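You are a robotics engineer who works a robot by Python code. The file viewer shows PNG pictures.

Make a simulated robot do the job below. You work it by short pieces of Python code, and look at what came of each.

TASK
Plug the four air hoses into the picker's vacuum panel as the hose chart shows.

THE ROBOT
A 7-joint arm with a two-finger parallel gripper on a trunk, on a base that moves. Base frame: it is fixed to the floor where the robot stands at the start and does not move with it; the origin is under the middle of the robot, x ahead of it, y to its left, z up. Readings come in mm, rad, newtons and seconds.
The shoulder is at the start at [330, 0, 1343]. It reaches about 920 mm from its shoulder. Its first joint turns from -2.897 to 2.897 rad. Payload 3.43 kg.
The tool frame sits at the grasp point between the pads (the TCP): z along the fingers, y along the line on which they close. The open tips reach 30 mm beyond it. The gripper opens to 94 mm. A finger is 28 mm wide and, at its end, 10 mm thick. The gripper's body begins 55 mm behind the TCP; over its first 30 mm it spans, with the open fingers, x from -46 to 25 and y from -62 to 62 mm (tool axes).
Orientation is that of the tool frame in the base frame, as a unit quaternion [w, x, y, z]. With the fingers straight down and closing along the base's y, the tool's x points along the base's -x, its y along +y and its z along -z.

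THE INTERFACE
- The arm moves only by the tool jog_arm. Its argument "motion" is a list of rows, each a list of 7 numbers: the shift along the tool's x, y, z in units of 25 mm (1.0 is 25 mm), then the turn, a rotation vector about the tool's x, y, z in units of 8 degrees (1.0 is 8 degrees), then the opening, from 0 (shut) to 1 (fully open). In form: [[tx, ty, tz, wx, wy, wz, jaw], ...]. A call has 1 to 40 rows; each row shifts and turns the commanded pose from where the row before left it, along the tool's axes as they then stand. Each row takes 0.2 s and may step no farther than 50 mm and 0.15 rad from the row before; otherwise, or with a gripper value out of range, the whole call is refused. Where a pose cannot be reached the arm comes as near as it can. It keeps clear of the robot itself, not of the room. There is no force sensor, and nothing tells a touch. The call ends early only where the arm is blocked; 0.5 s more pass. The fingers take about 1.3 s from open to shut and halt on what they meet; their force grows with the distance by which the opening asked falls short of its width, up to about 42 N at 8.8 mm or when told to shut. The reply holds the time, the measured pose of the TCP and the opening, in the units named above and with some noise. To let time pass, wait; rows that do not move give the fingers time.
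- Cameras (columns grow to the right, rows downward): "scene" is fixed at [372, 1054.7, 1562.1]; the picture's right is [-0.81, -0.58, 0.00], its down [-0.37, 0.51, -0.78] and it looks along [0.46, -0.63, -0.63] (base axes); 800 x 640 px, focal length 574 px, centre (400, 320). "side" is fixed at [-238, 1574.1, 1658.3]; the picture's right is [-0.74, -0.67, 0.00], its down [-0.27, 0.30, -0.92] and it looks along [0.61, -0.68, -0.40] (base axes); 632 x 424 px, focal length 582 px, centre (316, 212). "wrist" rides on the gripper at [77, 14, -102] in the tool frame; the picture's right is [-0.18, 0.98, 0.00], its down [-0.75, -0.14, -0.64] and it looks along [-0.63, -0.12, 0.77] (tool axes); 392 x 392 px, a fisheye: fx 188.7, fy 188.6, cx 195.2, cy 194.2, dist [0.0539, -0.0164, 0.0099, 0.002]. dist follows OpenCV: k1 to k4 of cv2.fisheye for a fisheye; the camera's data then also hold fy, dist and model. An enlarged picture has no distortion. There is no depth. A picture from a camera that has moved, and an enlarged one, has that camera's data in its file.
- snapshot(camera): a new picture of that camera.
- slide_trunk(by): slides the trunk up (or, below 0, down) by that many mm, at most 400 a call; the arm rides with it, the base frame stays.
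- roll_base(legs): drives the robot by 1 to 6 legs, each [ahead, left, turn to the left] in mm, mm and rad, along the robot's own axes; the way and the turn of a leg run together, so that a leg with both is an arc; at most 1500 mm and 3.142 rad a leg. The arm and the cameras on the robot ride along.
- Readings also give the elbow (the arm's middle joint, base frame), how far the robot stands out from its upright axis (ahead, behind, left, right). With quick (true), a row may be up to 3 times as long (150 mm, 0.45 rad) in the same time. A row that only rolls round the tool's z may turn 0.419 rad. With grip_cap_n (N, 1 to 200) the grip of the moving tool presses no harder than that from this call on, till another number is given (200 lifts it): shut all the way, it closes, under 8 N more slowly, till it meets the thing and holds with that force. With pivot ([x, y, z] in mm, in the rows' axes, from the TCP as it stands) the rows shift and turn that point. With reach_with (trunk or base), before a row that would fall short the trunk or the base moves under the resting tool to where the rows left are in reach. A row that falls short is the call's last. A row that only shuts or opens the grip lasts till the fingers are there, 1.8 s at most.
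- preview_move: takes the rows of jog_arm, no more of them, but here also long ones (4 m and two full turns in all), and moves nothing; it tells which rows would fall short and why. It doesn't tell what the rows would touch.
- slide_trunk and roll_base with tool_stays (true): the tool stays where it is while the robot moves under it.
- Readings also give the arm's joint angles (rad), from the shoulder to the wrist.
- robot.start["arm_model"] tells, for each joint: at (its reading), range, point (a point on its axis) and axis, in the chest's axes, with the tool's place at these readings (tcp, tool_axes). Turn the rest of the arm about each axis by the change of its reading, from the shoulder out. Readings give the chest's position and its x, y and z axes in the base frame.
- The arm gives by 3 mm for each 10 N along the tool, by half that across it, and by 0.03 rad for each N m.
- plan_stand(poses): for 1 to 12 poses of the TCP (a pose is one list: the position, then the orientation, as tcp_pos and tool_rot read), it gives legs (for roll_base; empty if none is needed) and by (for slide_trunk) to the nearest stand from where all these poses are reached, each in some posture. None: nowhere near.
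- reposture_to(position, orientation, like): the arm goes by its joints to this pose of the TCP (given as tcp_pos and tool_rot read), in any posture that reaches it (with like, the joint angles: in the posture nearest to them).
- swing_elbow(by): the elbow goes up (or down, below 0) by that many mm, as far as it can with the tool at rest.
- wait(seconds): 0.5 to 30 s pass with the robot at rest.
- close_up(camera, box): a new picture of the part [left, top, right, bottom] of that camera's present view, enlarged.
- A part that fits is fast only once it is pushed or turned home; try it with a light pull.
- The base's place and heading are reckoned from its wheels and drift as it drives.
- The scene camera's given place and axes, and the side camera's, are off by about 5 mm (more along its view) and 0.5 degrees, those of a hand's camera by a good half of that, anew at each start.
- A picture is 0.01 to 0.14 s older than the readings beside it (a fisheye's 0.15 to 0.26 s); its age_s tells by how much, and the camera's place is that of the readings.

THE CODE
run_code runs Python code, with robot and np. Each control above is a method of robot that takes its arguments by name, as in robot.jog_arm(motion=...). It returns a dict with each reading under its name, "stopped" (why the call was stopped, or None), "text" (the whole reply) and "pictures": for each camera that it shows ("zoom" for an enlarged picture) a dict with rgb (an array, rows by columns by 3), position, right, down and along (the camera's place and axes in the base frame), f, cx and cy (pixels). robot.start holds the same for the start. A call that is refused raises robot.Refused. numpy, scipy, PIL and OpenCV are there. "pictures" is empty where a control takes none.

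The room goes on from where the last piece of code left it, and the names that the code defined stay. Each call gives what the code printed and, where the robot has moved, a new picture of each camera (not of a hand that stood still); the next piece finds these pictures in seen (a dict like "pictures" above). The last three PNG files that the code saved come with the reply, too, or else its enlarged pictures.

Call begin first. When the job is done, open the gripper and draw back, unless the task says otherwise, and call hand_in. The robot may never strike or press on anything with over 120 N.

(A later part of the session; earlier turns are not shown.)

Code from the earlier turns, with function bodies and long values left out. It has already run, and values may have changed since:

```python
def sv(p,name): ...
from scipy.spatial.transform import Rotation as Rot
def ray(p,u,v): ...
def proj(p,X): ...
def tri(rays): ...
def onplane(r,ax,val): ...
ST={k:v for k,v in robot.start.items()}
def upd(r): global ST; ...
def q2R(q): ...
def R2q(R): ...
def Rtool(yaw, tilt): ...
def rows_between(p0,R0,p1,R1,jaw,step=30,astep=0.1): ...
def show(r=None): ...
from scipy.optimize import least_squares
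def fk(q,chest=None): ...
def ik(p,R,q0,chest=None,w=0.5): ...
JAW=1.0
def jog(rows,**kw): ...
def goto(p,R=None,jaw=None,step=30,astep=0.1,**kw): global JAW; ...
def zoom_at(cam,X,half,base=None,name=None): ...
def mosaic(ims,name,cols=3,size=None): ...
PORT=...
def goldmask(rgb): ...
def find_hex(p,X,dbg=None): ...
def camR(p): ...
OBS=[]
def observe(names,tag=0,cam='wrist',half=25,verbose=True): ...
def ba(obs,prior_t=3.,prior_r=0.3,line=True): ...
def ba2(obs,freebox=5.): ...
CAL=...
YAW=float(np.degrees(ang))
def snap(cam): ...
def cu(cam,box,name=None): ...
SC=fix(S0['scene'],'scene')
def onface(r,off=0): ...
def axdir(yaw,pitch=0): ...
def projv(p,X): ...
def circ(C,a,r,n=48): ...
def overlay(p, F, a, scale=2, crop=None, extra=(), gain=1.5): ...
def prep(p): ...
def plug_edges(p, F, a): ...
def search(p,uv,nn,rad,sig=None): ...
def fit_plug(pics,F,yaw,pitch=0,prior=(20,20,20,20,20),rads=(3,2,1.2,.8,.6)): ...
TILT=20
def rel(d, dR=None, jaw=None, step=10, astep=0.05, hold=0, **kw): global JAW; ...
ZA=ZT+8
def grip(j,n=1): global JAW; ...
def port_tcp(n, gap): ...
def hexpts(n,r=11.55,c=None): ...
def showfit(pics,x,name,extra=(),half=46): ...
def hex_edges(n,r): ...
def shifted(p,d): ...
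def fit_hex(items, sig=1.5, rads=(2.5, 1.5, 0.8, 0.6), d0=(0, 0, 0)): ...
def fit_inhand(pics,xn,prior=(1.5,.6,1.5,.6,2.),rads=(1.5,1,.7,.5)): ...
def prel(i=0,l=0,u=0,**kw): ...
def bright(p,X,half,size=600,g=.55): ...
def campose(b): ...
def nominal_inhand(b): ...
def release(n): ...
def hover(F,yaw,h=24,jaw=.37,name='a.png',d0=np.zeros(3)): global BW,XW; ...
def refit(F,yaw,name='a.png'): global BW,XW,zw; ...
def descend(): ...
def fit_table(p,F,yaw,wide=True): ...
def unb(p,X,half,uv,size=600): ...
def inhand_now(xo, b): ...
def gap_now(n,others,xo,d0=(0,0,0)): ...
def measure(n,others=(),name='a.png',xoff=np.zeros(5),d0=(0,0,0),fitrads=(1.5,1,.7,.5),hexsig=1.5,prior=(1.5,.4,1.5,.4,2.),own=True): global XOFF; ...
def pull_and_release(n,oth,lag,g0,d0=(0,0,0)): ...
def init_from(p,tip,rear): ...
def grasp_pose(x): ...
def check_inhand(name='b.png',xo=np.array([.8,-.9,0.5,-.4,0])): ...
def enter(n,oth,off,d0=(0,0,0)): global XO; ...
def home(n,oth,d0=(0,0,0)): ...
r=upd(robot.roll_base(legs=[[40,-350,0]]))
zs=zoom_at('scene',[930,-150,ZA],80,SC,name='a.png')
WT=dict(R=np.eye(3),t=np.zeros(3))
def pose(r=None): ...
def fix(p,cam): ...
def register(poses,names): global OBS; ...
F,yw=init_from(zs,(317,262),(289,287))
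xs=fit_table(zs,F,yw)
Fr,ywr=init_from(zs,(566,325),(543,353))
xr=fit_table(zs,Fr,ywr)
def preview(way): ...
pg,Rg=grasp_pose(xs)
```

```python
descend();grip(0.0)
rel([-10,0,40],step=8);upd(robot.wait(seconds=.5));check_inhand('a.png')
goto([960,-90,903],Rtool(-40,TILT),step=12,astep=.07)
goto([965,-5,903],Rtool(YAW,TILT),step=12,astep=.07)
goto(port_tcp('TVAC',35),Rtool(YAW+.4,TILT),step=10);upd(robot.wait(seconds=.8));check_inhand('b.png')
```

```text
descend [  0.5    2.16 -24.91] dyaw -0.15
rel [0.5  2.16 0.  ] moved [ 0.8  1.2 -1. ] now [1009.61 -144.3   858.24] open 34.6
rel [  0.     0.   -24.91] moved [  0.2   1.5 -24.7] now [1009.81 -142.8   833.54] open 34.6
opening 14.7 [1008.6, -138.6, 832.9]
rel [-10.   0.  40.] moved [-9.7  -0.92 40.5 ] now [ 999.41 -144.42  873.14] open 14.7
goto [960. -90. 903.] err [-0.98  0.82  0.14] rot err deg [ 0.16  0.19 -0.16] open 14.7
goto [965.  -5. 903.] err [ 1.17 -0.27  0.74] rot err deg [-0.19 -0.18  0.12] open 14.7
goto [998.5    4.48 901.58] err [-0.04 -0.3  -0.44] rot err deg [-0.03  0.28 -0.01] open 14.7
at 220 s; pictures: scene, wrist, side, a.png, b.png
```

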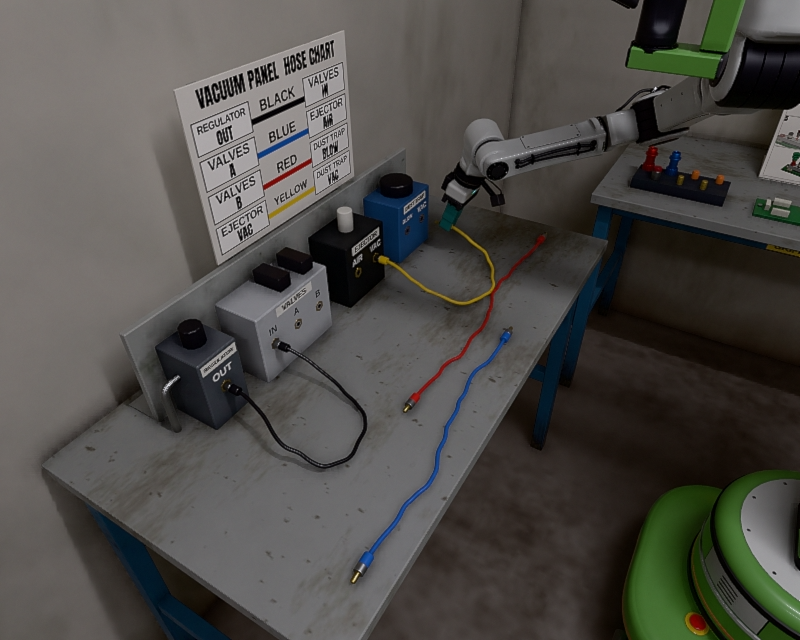

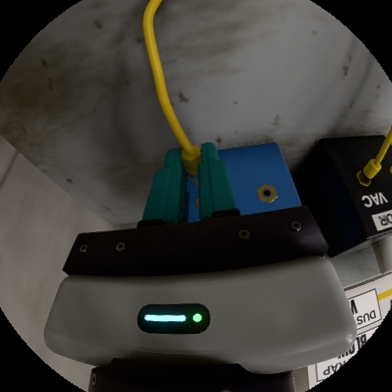

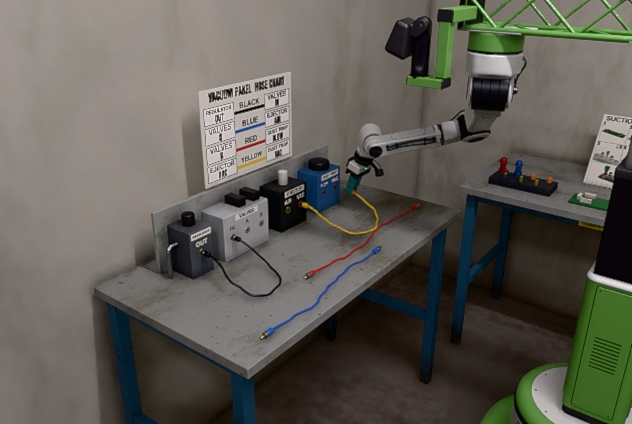

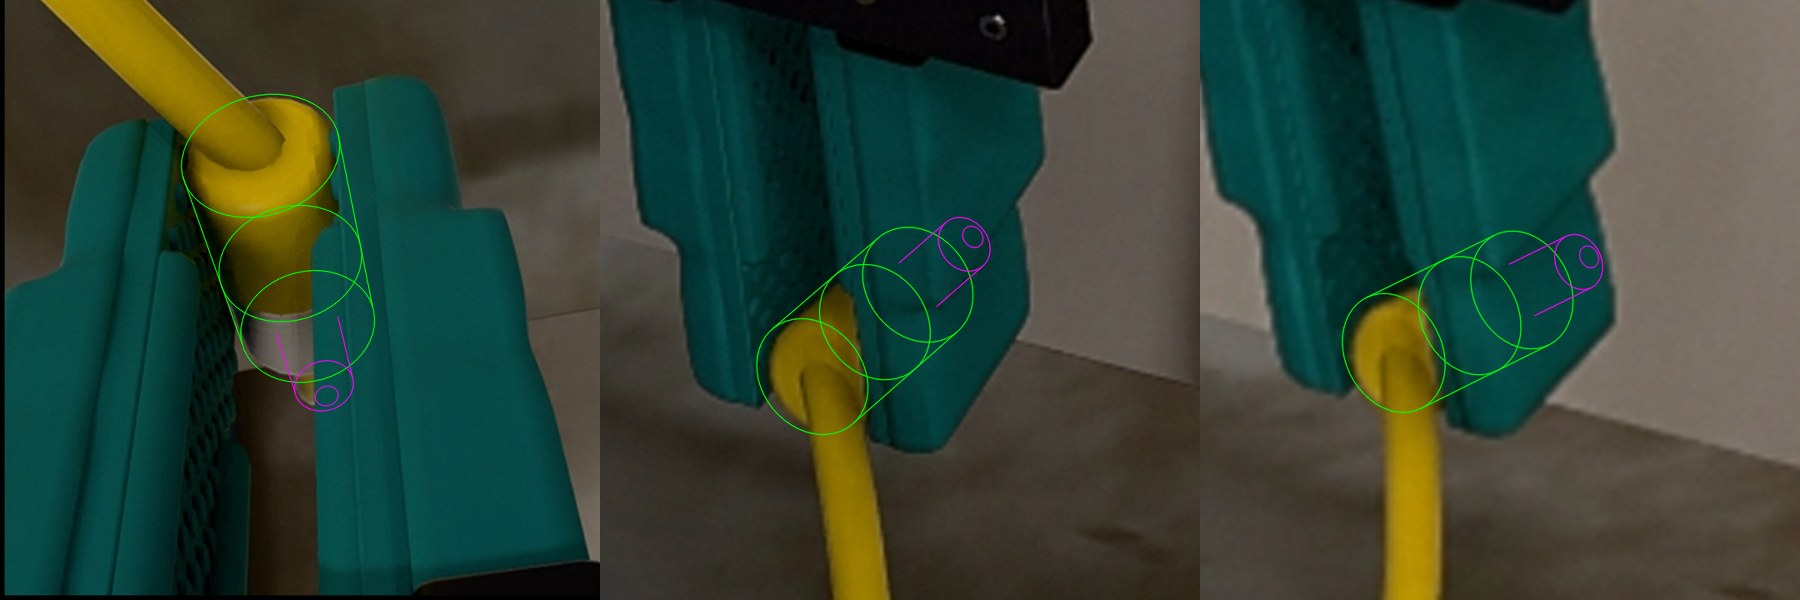

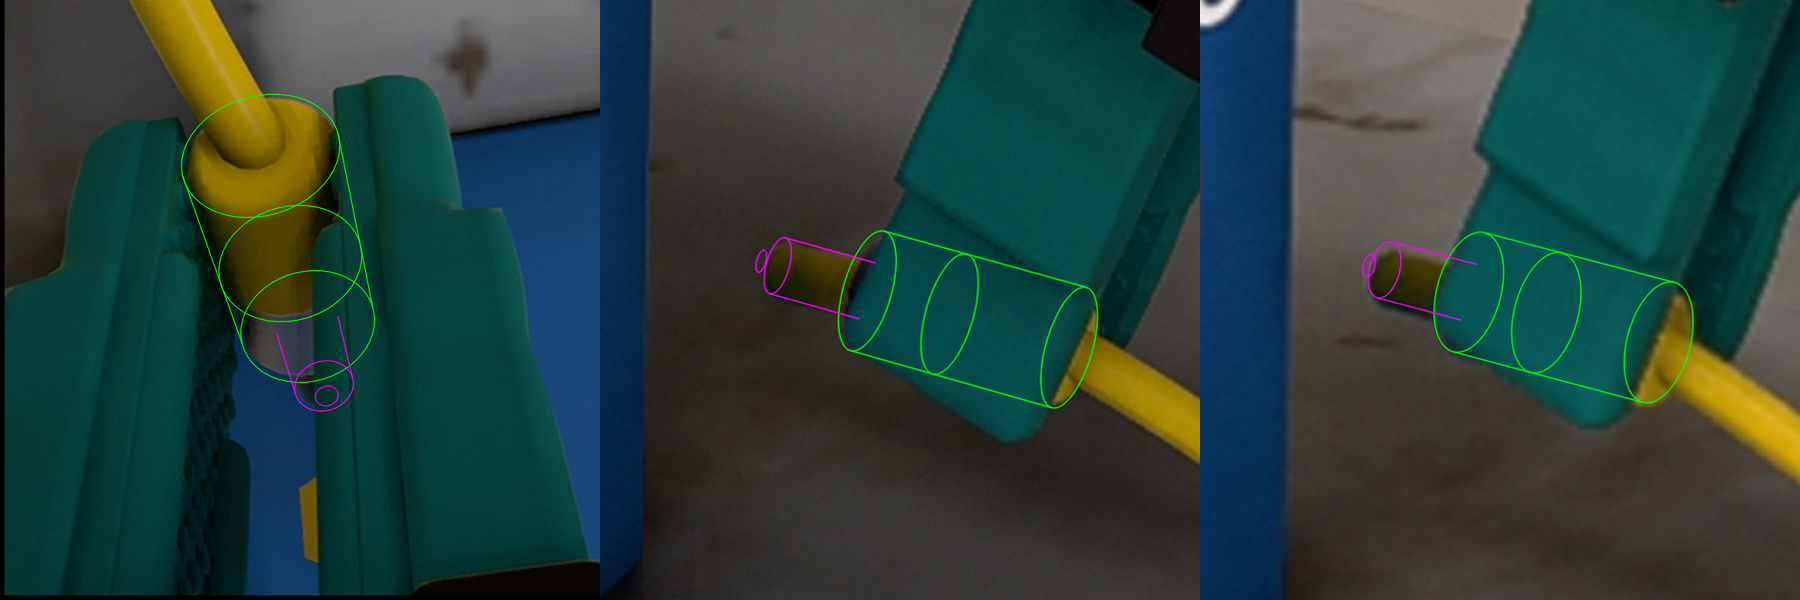

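```python
XO=np.array([.3,-.9,-0.2,-.4,0]);oth=['BLOW','VAC']
g=gap_now('TVAC',oth,XO)
prel(g[0]-16-13,-g[1],-g[2],step=5);upd(robot.wait(seconds=.8))
off,x,zw,zs=measure('TVAC',oth,xoff=XO,own=True)
```

```text
hex fit ['BLOW', 'VAC'] shift [-0.44  0.47 -0.08] r 11.93 n [30, 21] med 0.059
   body gap, tip left, tip up [51.14 -1.38 -0.25] yaw -0.01 pitch -0.14
rel [21.93  3.33  0.25] moved [21.5   2.44  1.  ] now [1019.65    6.62  902.34] open 14.7
hex fit ['TVAC', 'BLOW', 'VAC'] shift [-0.27  0.41  1.34] r 11.93 n [10, 30, 21] med 0.03
hex fit ['TVAC'] shift [ 0.12  0.25 -0.22] r 11.59 n [30] med 0.012
hex fit ['TVAC'] shift [0.2  0.15 0.18] r 11.37 n [30] med 0.047
in-hand fit: change (fwd,left,up,yaw,pitch) [-0.68 -0.09  0.24 -0.34 -0.7 ] n [20, 22, 15]
in-hand offset [-0.38 -0.99  0.04 -0.74 -0.7 ] | tip rel. to port (in,left,up) [-14.29  -0.46   0.11] yaw -0.37 pitch -0.79 body gap 30.3
at 223 s; pictures: scene, wrist, side, a.png, b.png
```

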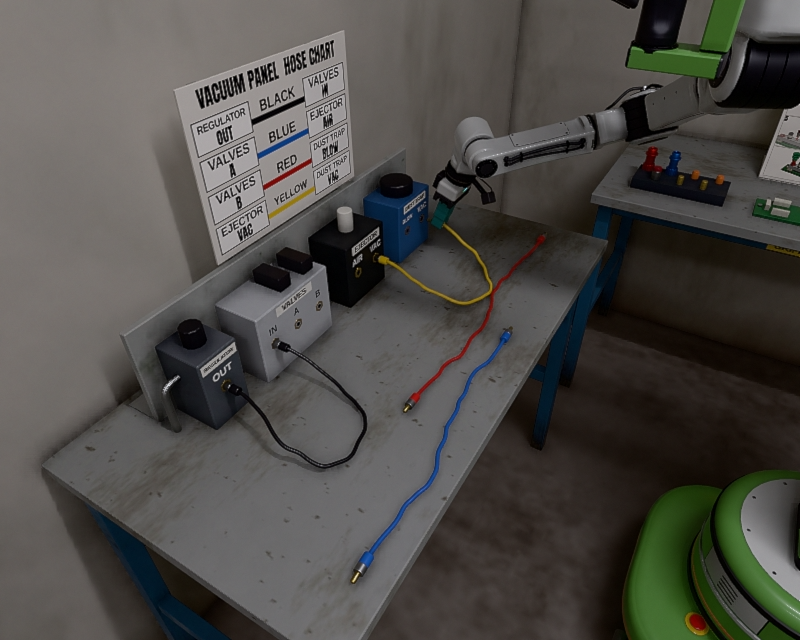

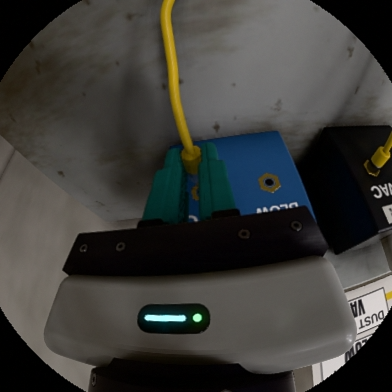

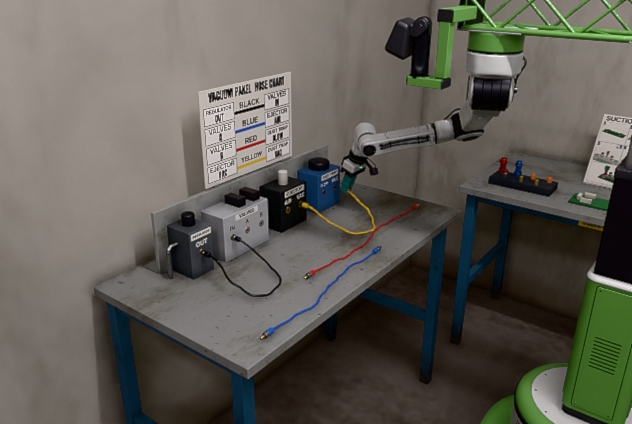

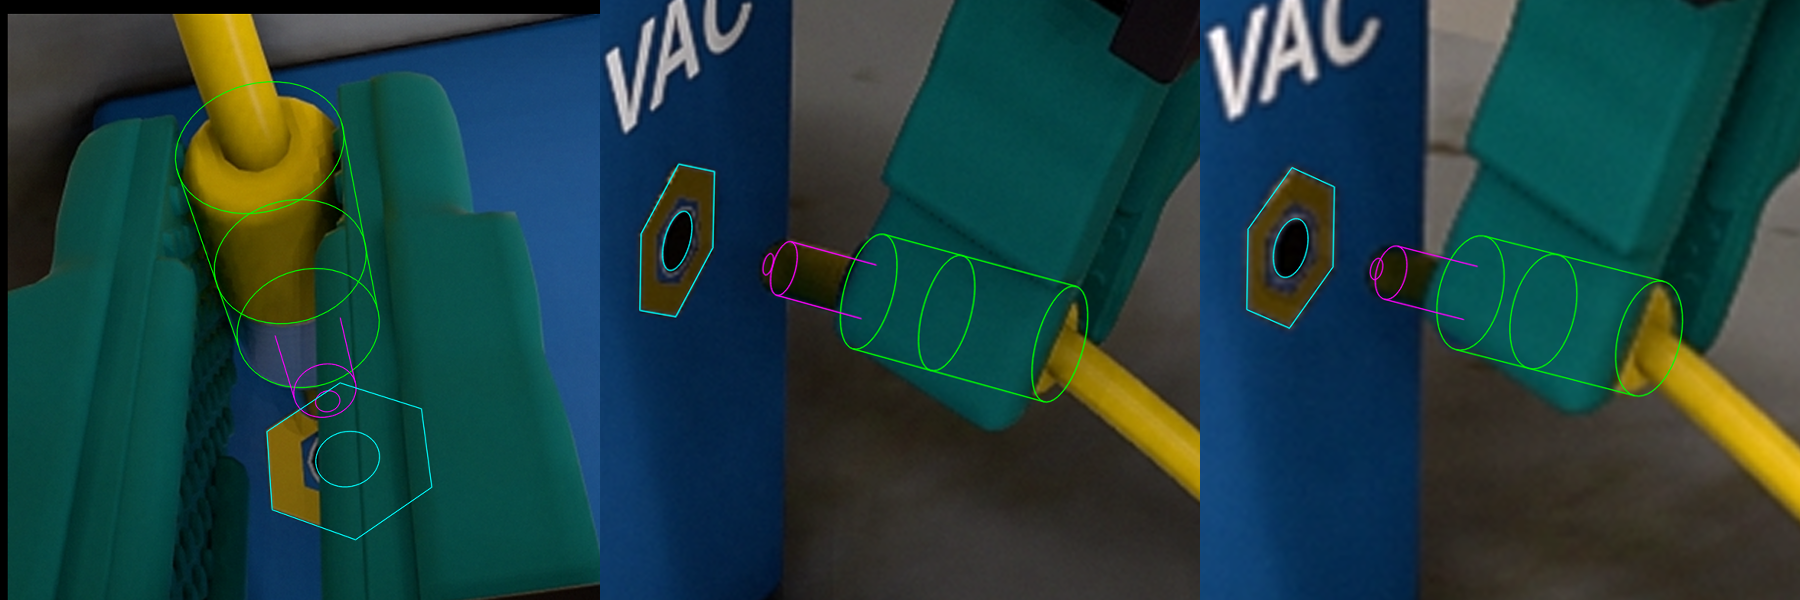

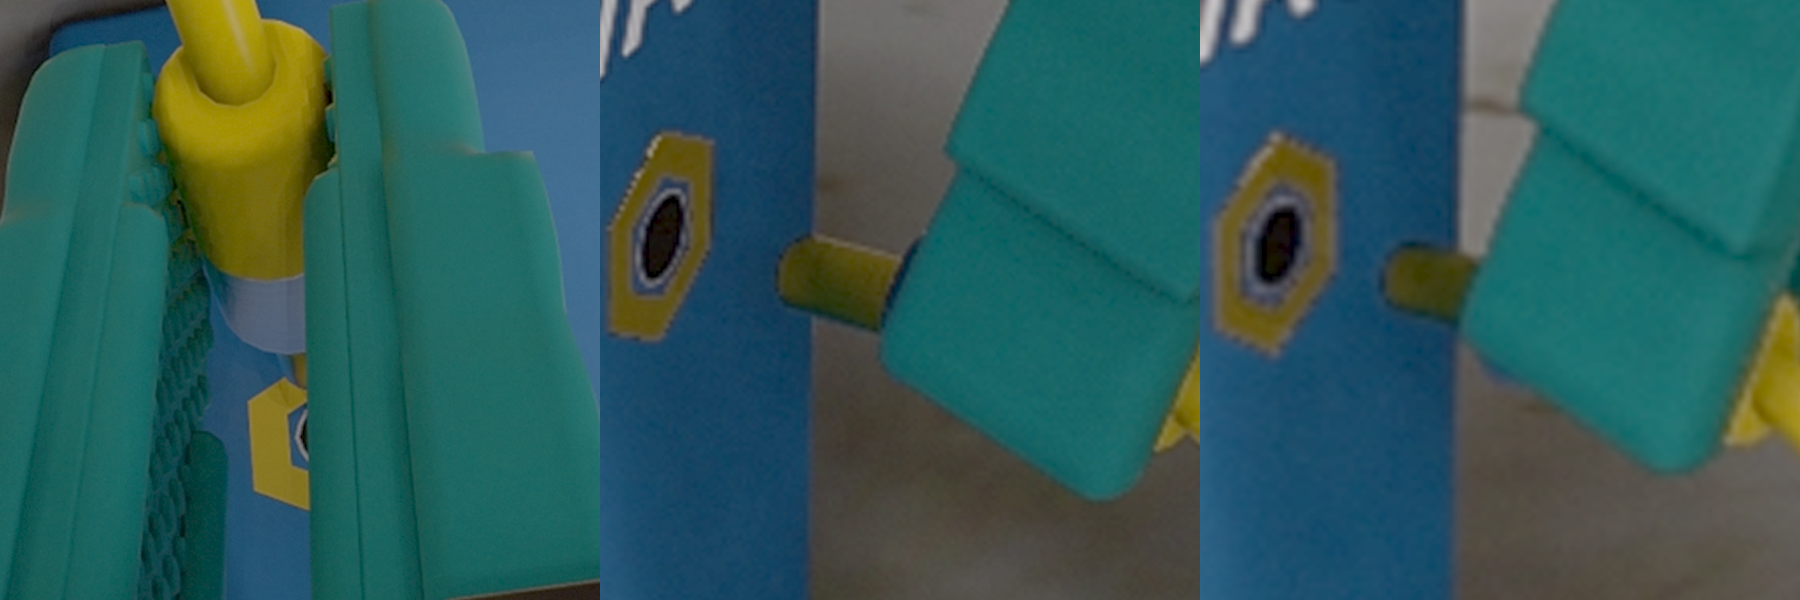

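```python
_=enter('TVAC',oth,off)
```

```text
rel [10.71  1.41 -0.11] moved [10.8   1.92 -2.6 ] now [1030.35    8.24  899.84] open 14.7
hex fit ['BLOW', 'VAC'] shift [ 0.05  1.46 -0.14] r 11.91 n [30, 21] med 0.05
   body gap, tip left, tip up [18.92  0.15 -0.61] yaw -0.23 pitch -0.88
rel [ 0.01 -0.12  0.49] moved [0.1 0.  0.5] now [1030.35    8.34  900.24] open 14.7
rel [8.89 0.79 0.  ] moved [8.2  0.01 1.1 ] now [1038.55    8.35  901.34] open 14.7
hex fit ['BLOW', 'VAC'] shift [0.37 0.92 0.62] r 11.95 n [30, 22] med 0.041
in-hand offset [-0.38 -0.99  0.04 -0.74 -0.7 ] | tip rel. to port (in,left,up) [ 4.79 -0.21 -0.21] yaw -0.37 pitch -1.19 body gap 11.2
at 227 s; pictures: scene, wrist, side, a.png, b.png
```

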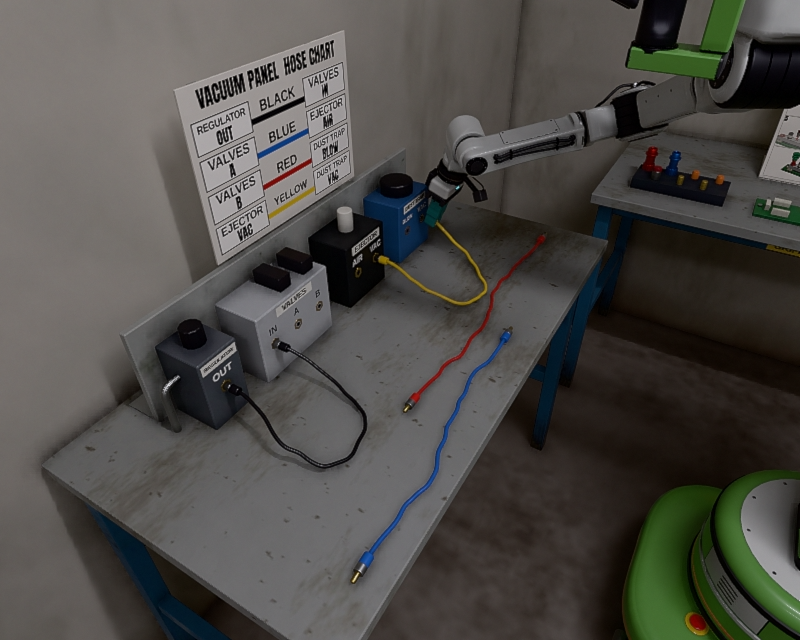

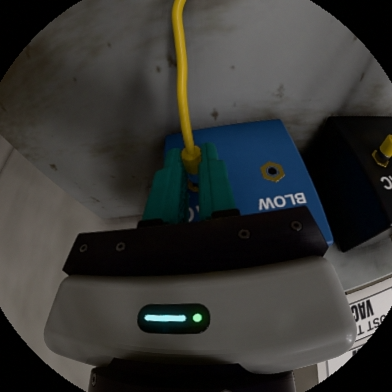

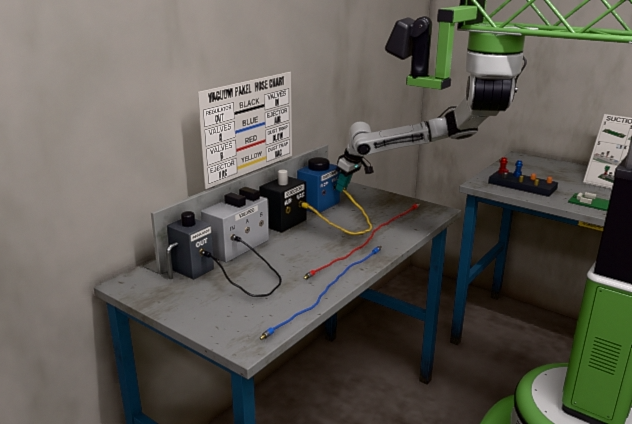

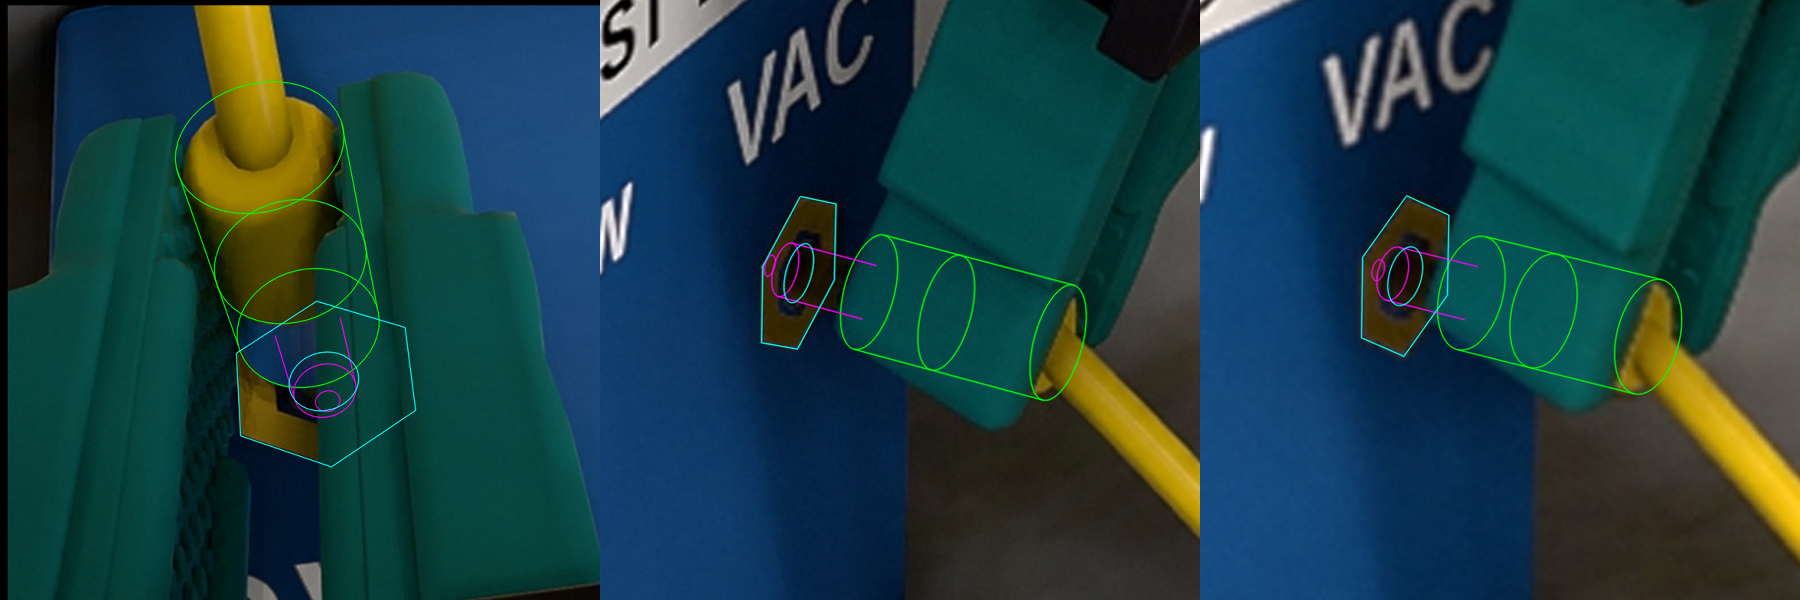

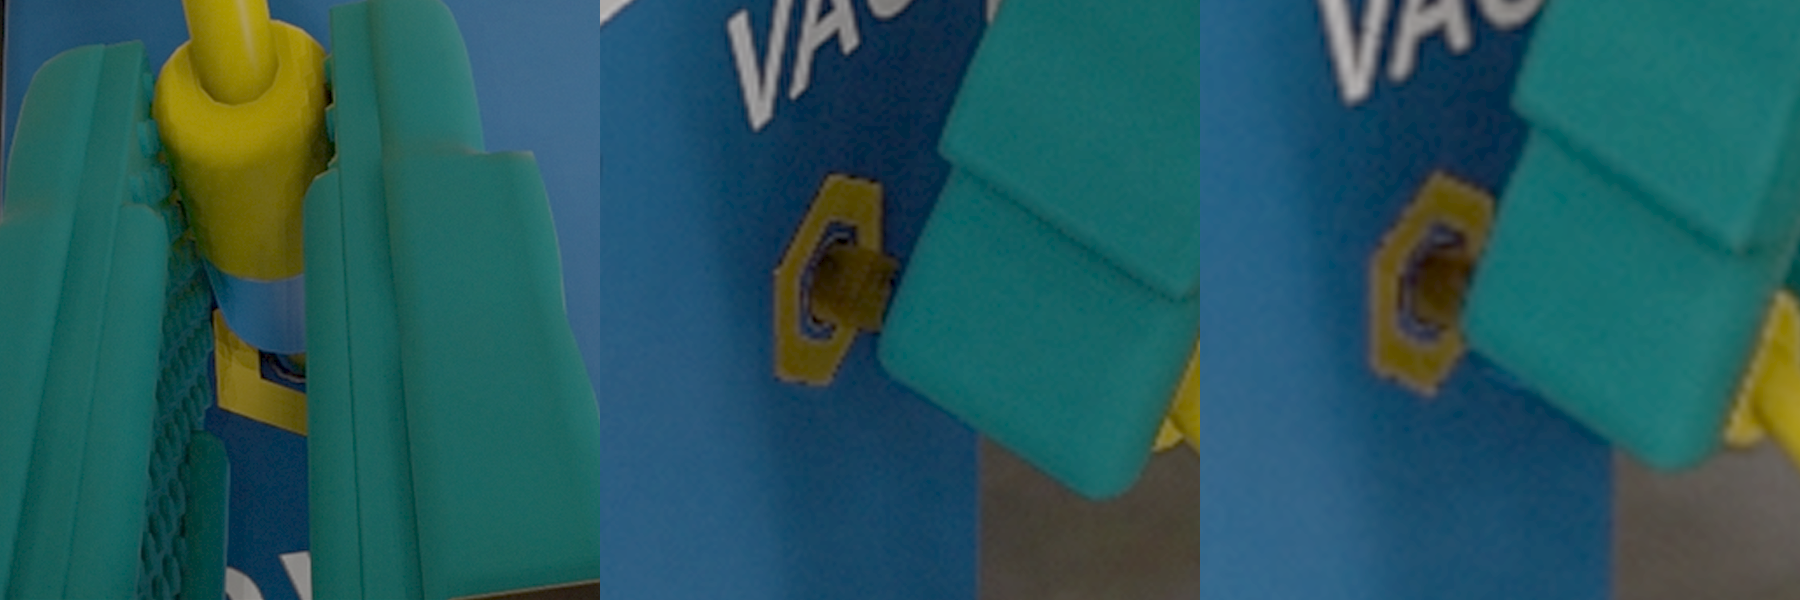

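```python
home('TVAC',oth)
```

```text
rel [7.97 0.71 0.  ] moved [6.9  0.31 0.5 ] now [1045.55    8.66  901.84] open 14.7
hex fit ['BLOW', 'VAC'] shift [ 0.8   0.58 -0.55] r 11.96 n [30, 22] med 0.065
   body gap, tip left, tip up [ 5.58 -0.28 -0.22] yaw -0.39 pitch -1.54
rel [4.98 0.44 0.  ] moved [4.1  0.51 0.4 ] now [1049.85    9.17  902.24] open 14.7
hex fit ['BLOW', 'VAC'] shift [-0.26 -0.    0.14] r 11.95 n [30, 21] med 0.059
   body gap, tip left, tip up [ 0.73 -0.22 -0.25] yaw -0.46 pitch -1.68
rel [1.99 0.18 0.  ] moved [0.2 0.  0. ] now [1050.15    9.17  902.24] open 14.7
hex fit ['BLOW', 'VAC'] shift [-0.95  0.43  0.79] r 11.93 n [30, 22] med 0.034
   body gap, tip left, tip up [ 0.29 -0.14 -0.26] yaw -0.37 pitch -1.9
gaps [np.float64(5.577002656335278), np.float64(0.7346336009831819), np.float64(0.2871730334368155)] commanded -5.0
rel [-6.86 -0.61  0.  ] moved [-1.2  1.1 -1.4] now [1048.95   10.27  900.94] open 14.7
hex fit ['BLOW', 'VAC'] shift [-0.21 -0.51 -0.28] r 11.91 n [30, 21] med 0.039
   body gap, tip left, tip up [ 0.04 -0.07 -0.31] yaw -0.34 pitch -0.72
rel [1.59 0.14 0.  ] moved [0. 0. 0.] now [1048.95   10.27  900.84] open 14.7
opening 33.9 [1049.3, 13.8, 901.6]
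rel [-17.93  -1.59  42.  ] moved [-17.3   -1.83  41.7 ] now [1032.25    7.14  943.04] open 33.9
rel [-44.82  -3.97  25.  ] moved [-44.8   -1.78  27.4 ] now [987.46   5.36 970.44] open 33.9
at 239 s; pictures: scene, wrist, side, a.png, b.png
```

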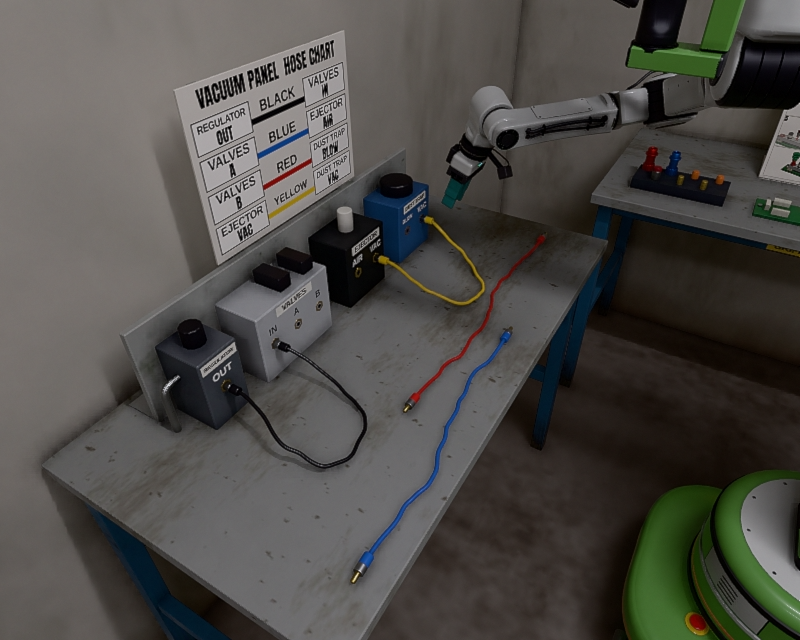

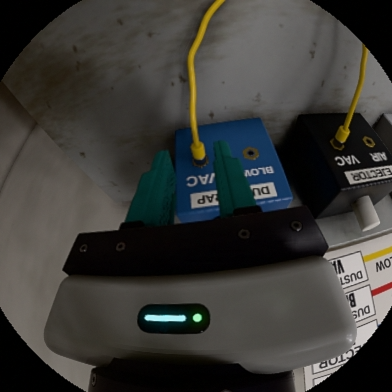

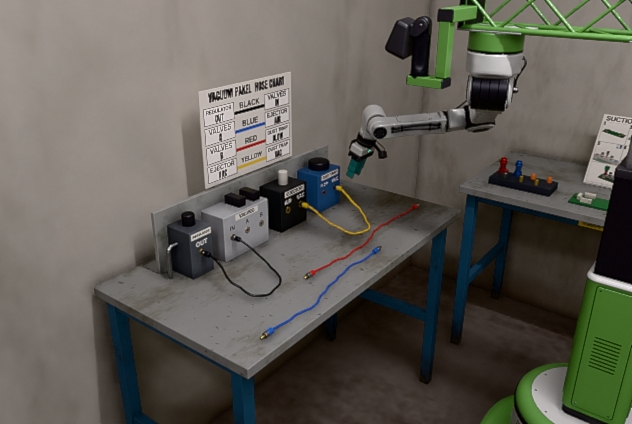

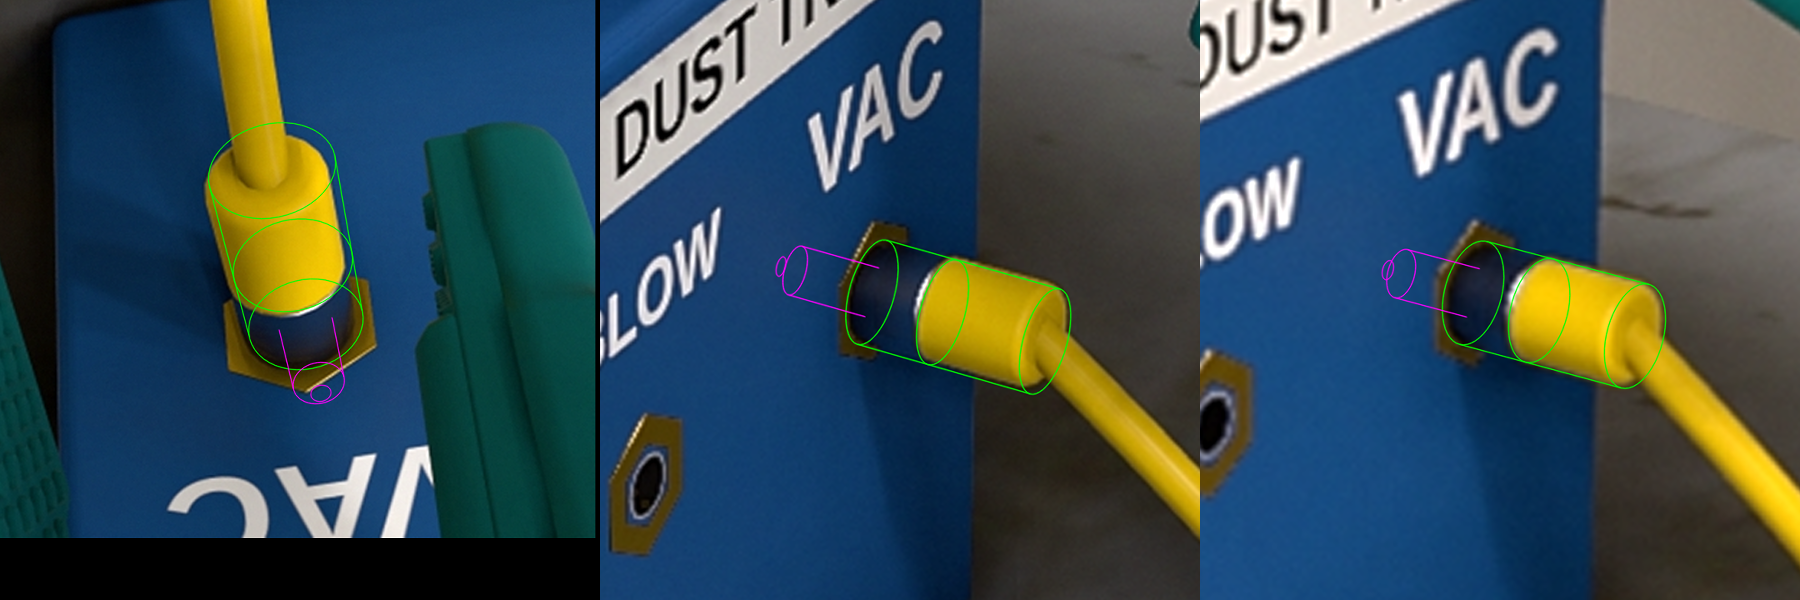

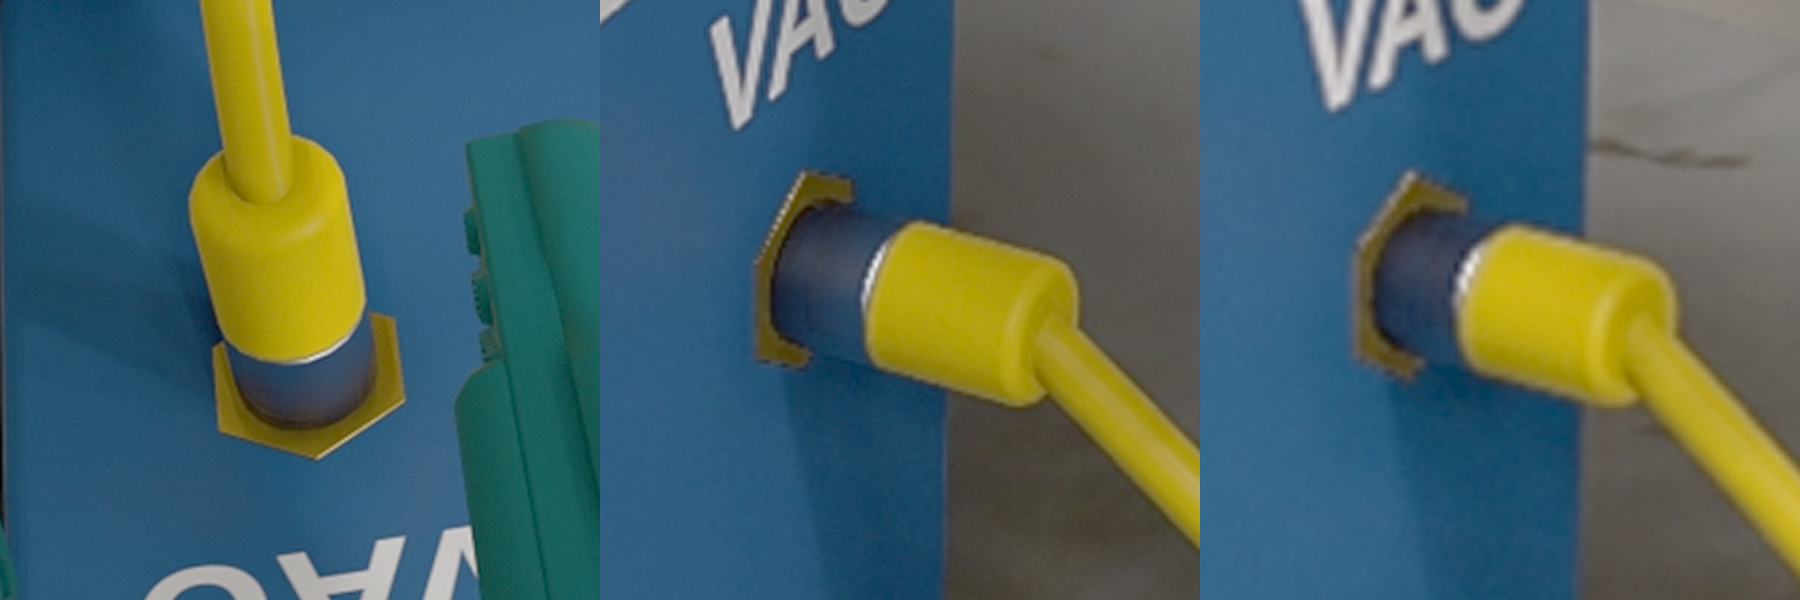

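```python
pg,Rg=grasp_pose(xr)
preview([([900,-100,960],Rtool(-40,TILT)),(pg+[0,0,70],Rg),(pg,Rg)])
goto([900,-100,960],Rtool(-40,TILT),step=20)
goto(pg+[0,0,70],Rg,step=20)
hover(xr[:3],xr[3]);show()
```

```text
every row is in reach
goto [ 900. -100.  960.] err [-1.37 -0.98 -1.46] rot err deg [ 0.11 -0.29 -0.15] open 33.9
goto [ 835.98 -166.44  904.2 ] err [0.06 0.35 0.34] rot err deg [-0.15  0.19  0.07] open 33.9
goto [ 835.98 -166.44  858.2 ] err [ 0.86 -0.75 -0.16] rot err deg [-0.06  0.26 -0.03] open 34.5
plug fit [ 837.84 -190.73  809.01  -84.59    0.01] n [64] med res mm 0.077
on table [ 837.84 -190.73  809.    -84.59    0.  ]
clock 245.0; tcp_pos [836.3, -162.0, 858.5]; tool_rot [0.127, 0.664, 0.728, -0.119]; opening 34.5; joint angles [1.663, 0.806, -1.909, 1.824, 0.419, -1.628, 1.894]; elbow [494.8, -142.3, 1077.8]; trunk travel left (down, up) [-538.0, 72.0]; robot x, y, heading [128.7, 85.0, 0.09]; chest position [460.5, 116.1, 1341.8];
at 245 s; pictures: scene, wrist, side, a.png
```

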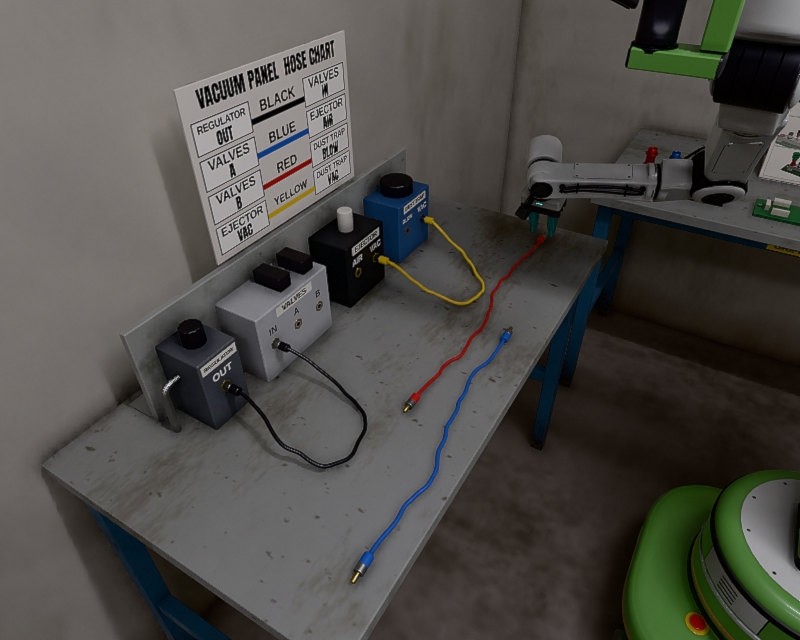

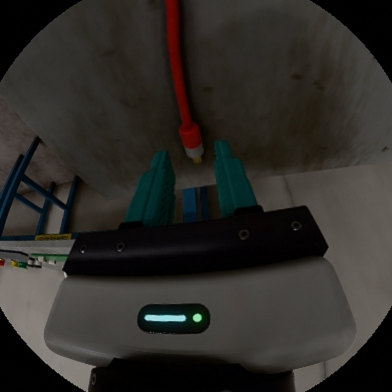

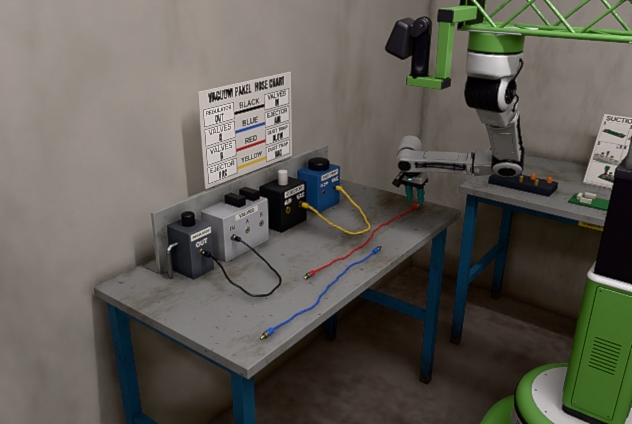

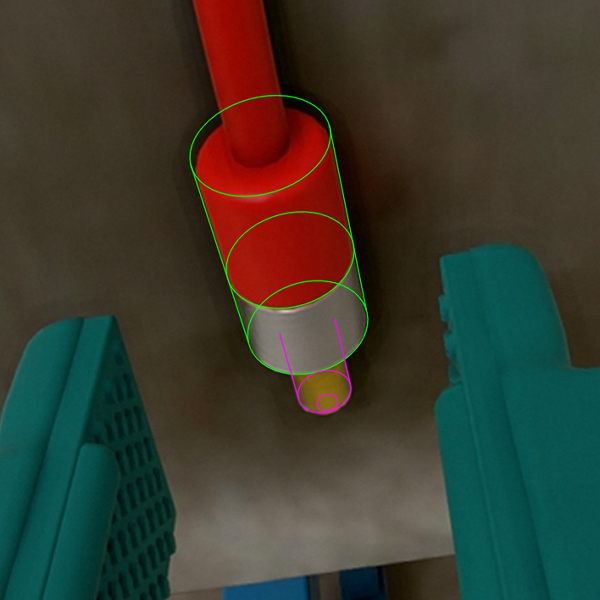

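```python
descend();grip(0.0)
rel([0,5,45],step=8);upd(robot.wait(seconds=.5));check_inhand('a.png')
goto([880,-110,960],Rtool(-55,TILT),step=14,astep=.07)
goto([960,20,975],Rtool(-15,TILT),step=14,astep=.07)
goto(port_tcp('BLOW',35)+[0,0,50],Rtool(YAW+.4,TILT),step=12,astep=.07)
goto(port_tcp('BLOW',35),Rtool(YAW+.4,TILT),step=10);upd(robot.wait(seconds=.8));check_inhand('b.png')
```

```text
descend [ -0.35   3.6  -24.18] dyaw 0.07
rel [-0.35  3.6   0.  ] moved [0.39 4.2  0.1 ] now [ 837.24 -162.99  858.34] open 34.5
rel [  0.     0.   -24.18] moved [ -0.6  -0.9 -25.2] now [ 836.64 -163.89  833.14] open 34.5
opening 14.9 [836.3, -158.7, 833.5]
rel [ 0.  5. 45.] moved [-0.61  5.4  44.5 ] now [ 836.23 -158.49  877.74] open 14.9
goto [ 880. -110.  960.] err [-0.85 -0.92  1.34] rot err deg [ 0.01 -0.52  0.12] open 14.9
goto [960.  20. 975.] err [ 0.03  1.92 -0.56] rot err deg [0.16 0.01 0.31] open 14.9
goto [992.51  72.14 951.58] err [ 0.83  1.83 -0.64] rot err deg [-0.4   0.4  -0.54] open 14.9
goto [992.51  72.14 901.58] err [ 0.04 -3.07  0.76] rot err deg [-0.1  -0.17 -0.15] open 14.9
at 260 s; pictures: scene, wrist, side, a.png, b.png
```

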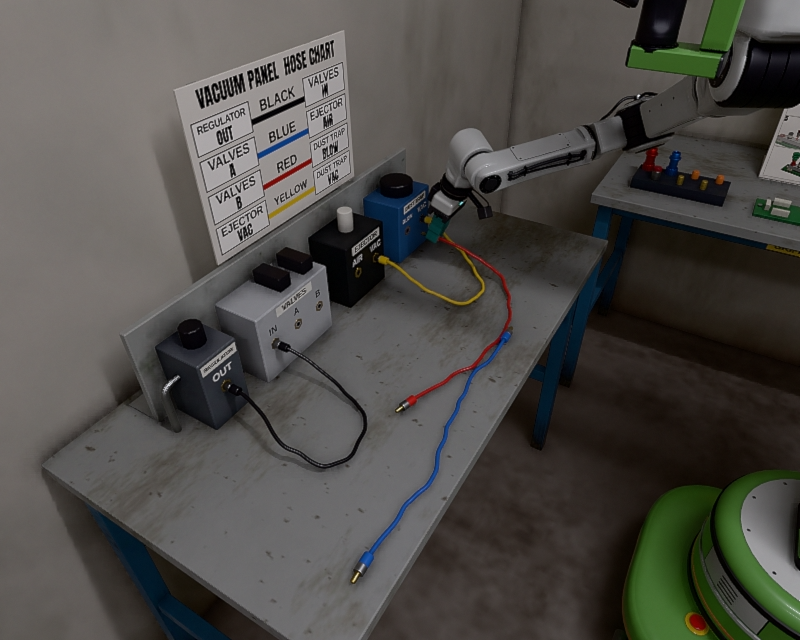

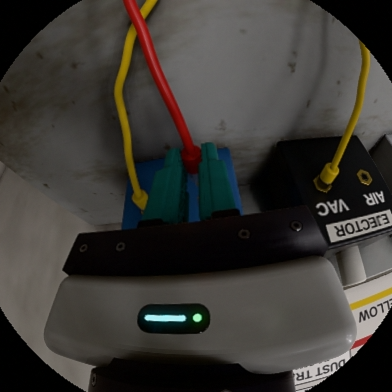

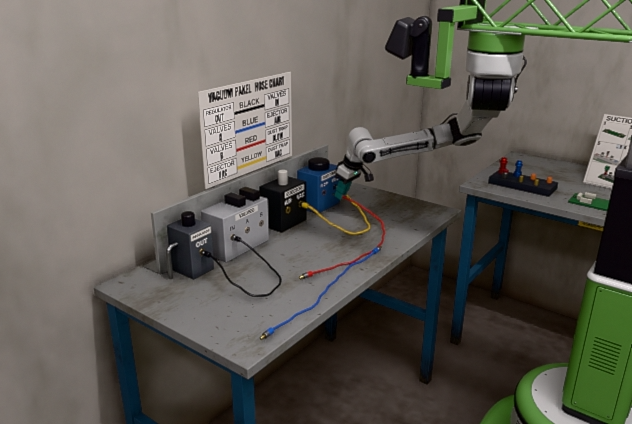

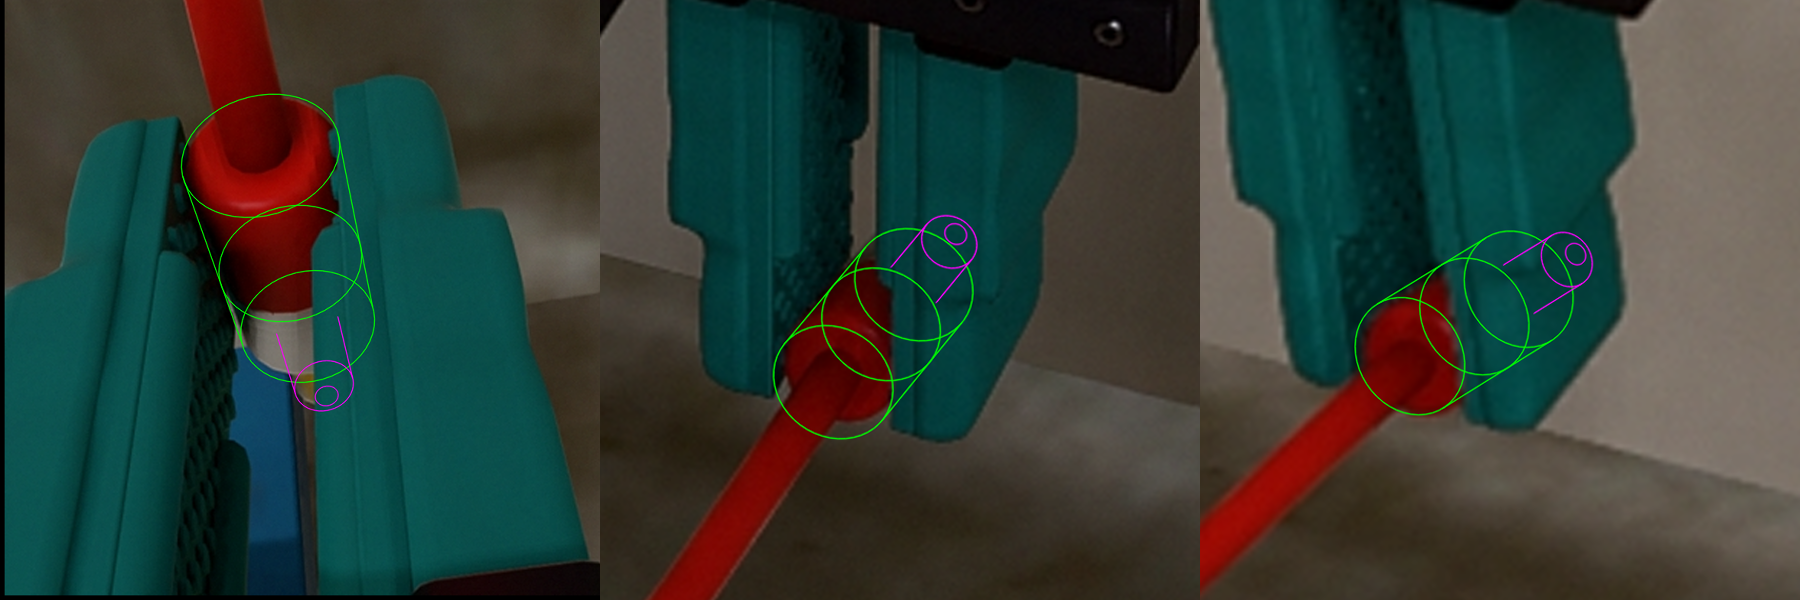

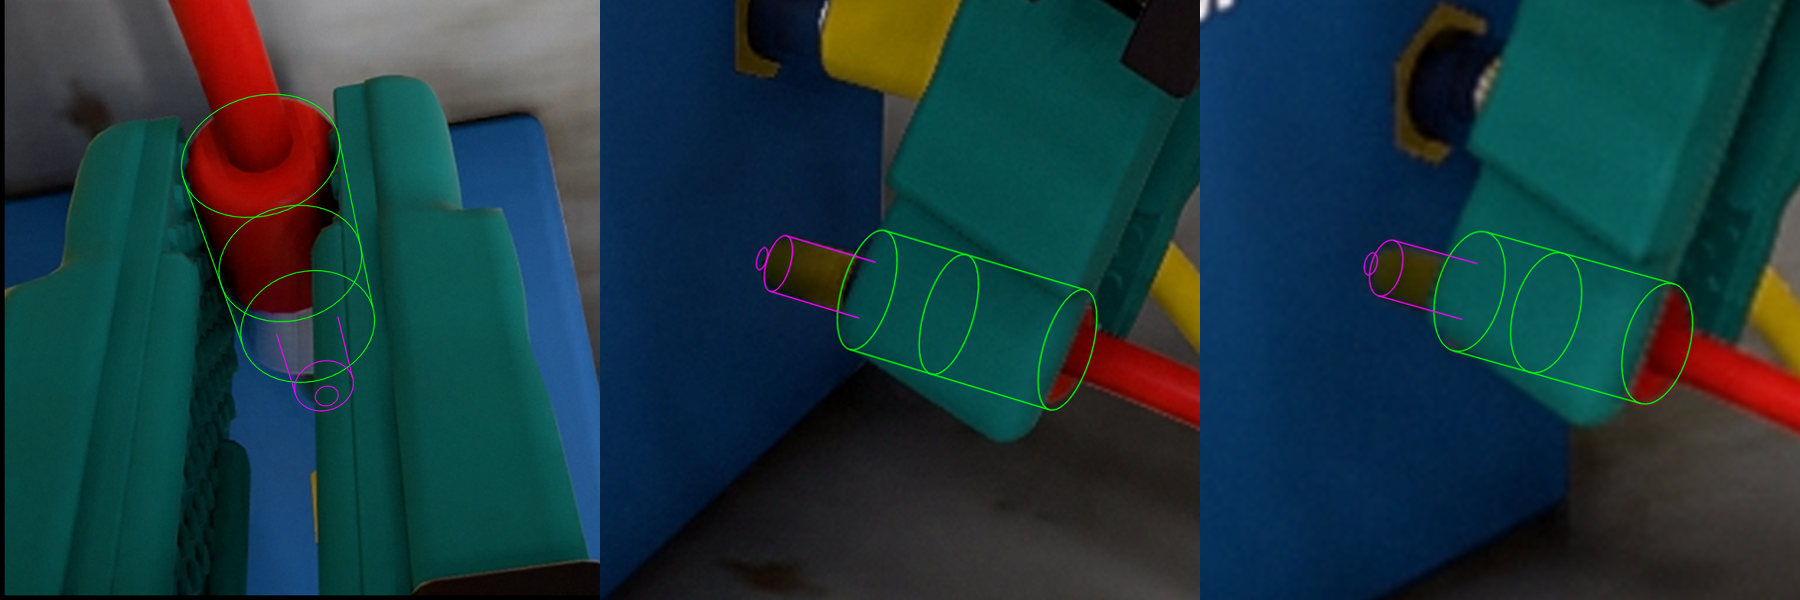

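```python
XO=np.array([-.7,-.9,0.2,-.5,0]);oth=['VAC','AIR']
g=gap_now('BLOW',oth,XO)
prel(g[0]-16-13,-g[1],-g[2],step=5);upd(robot.wait(seconds=.8))
oth=['VAC','AIR','TVAC']
off,x,zw,zs=measure('BLOW',oth,xoff=XO,own=True)
```

```text
hex fit ['VAC', 'AIR'] shift [-0.11  0.29  0.86] r 12.04 n [21, 30] med 0.015
   body gap, tip left, tip up [52.26 -3.55  2.41] yaw -0.15 pitch 0.12
rel [22.85  5.59 -2.41] moved [23.29  6.04 -3.4 ] now [1015.74   75.51  899.14] open 14.9
hex fit ['BLOW', 'VAC', 'AIR', 'TVAC'] shift [ 0.47  0.51 -0.34] r 12.01 n [12, 21, 30, 21] med 0.057
hex fit ['BLOW'] shift [ 0.1   0.15 -0.18] r 11.62 n [30] med 0.003
hex fit ['BLOW'] shift [0.24 0.21 0.13] r 11.48 n [30] med 0.01
in-hand fit: change (fwd,left,up,yaw,pitch) [ 0.19 -0.02 -0.2  -0.34 -0.65] n [19, 23, 15]
in-hand offset [-0.51 -0.93 -0.   -0.84 -0.65] | tip rel. to port (in,left,up) [-12.92   1.24  -0.96] yaw -0.47 pitch -0.62 body gap 28.9
at 262 s; pictures: scene, wrist, side, a.png, b.png
```

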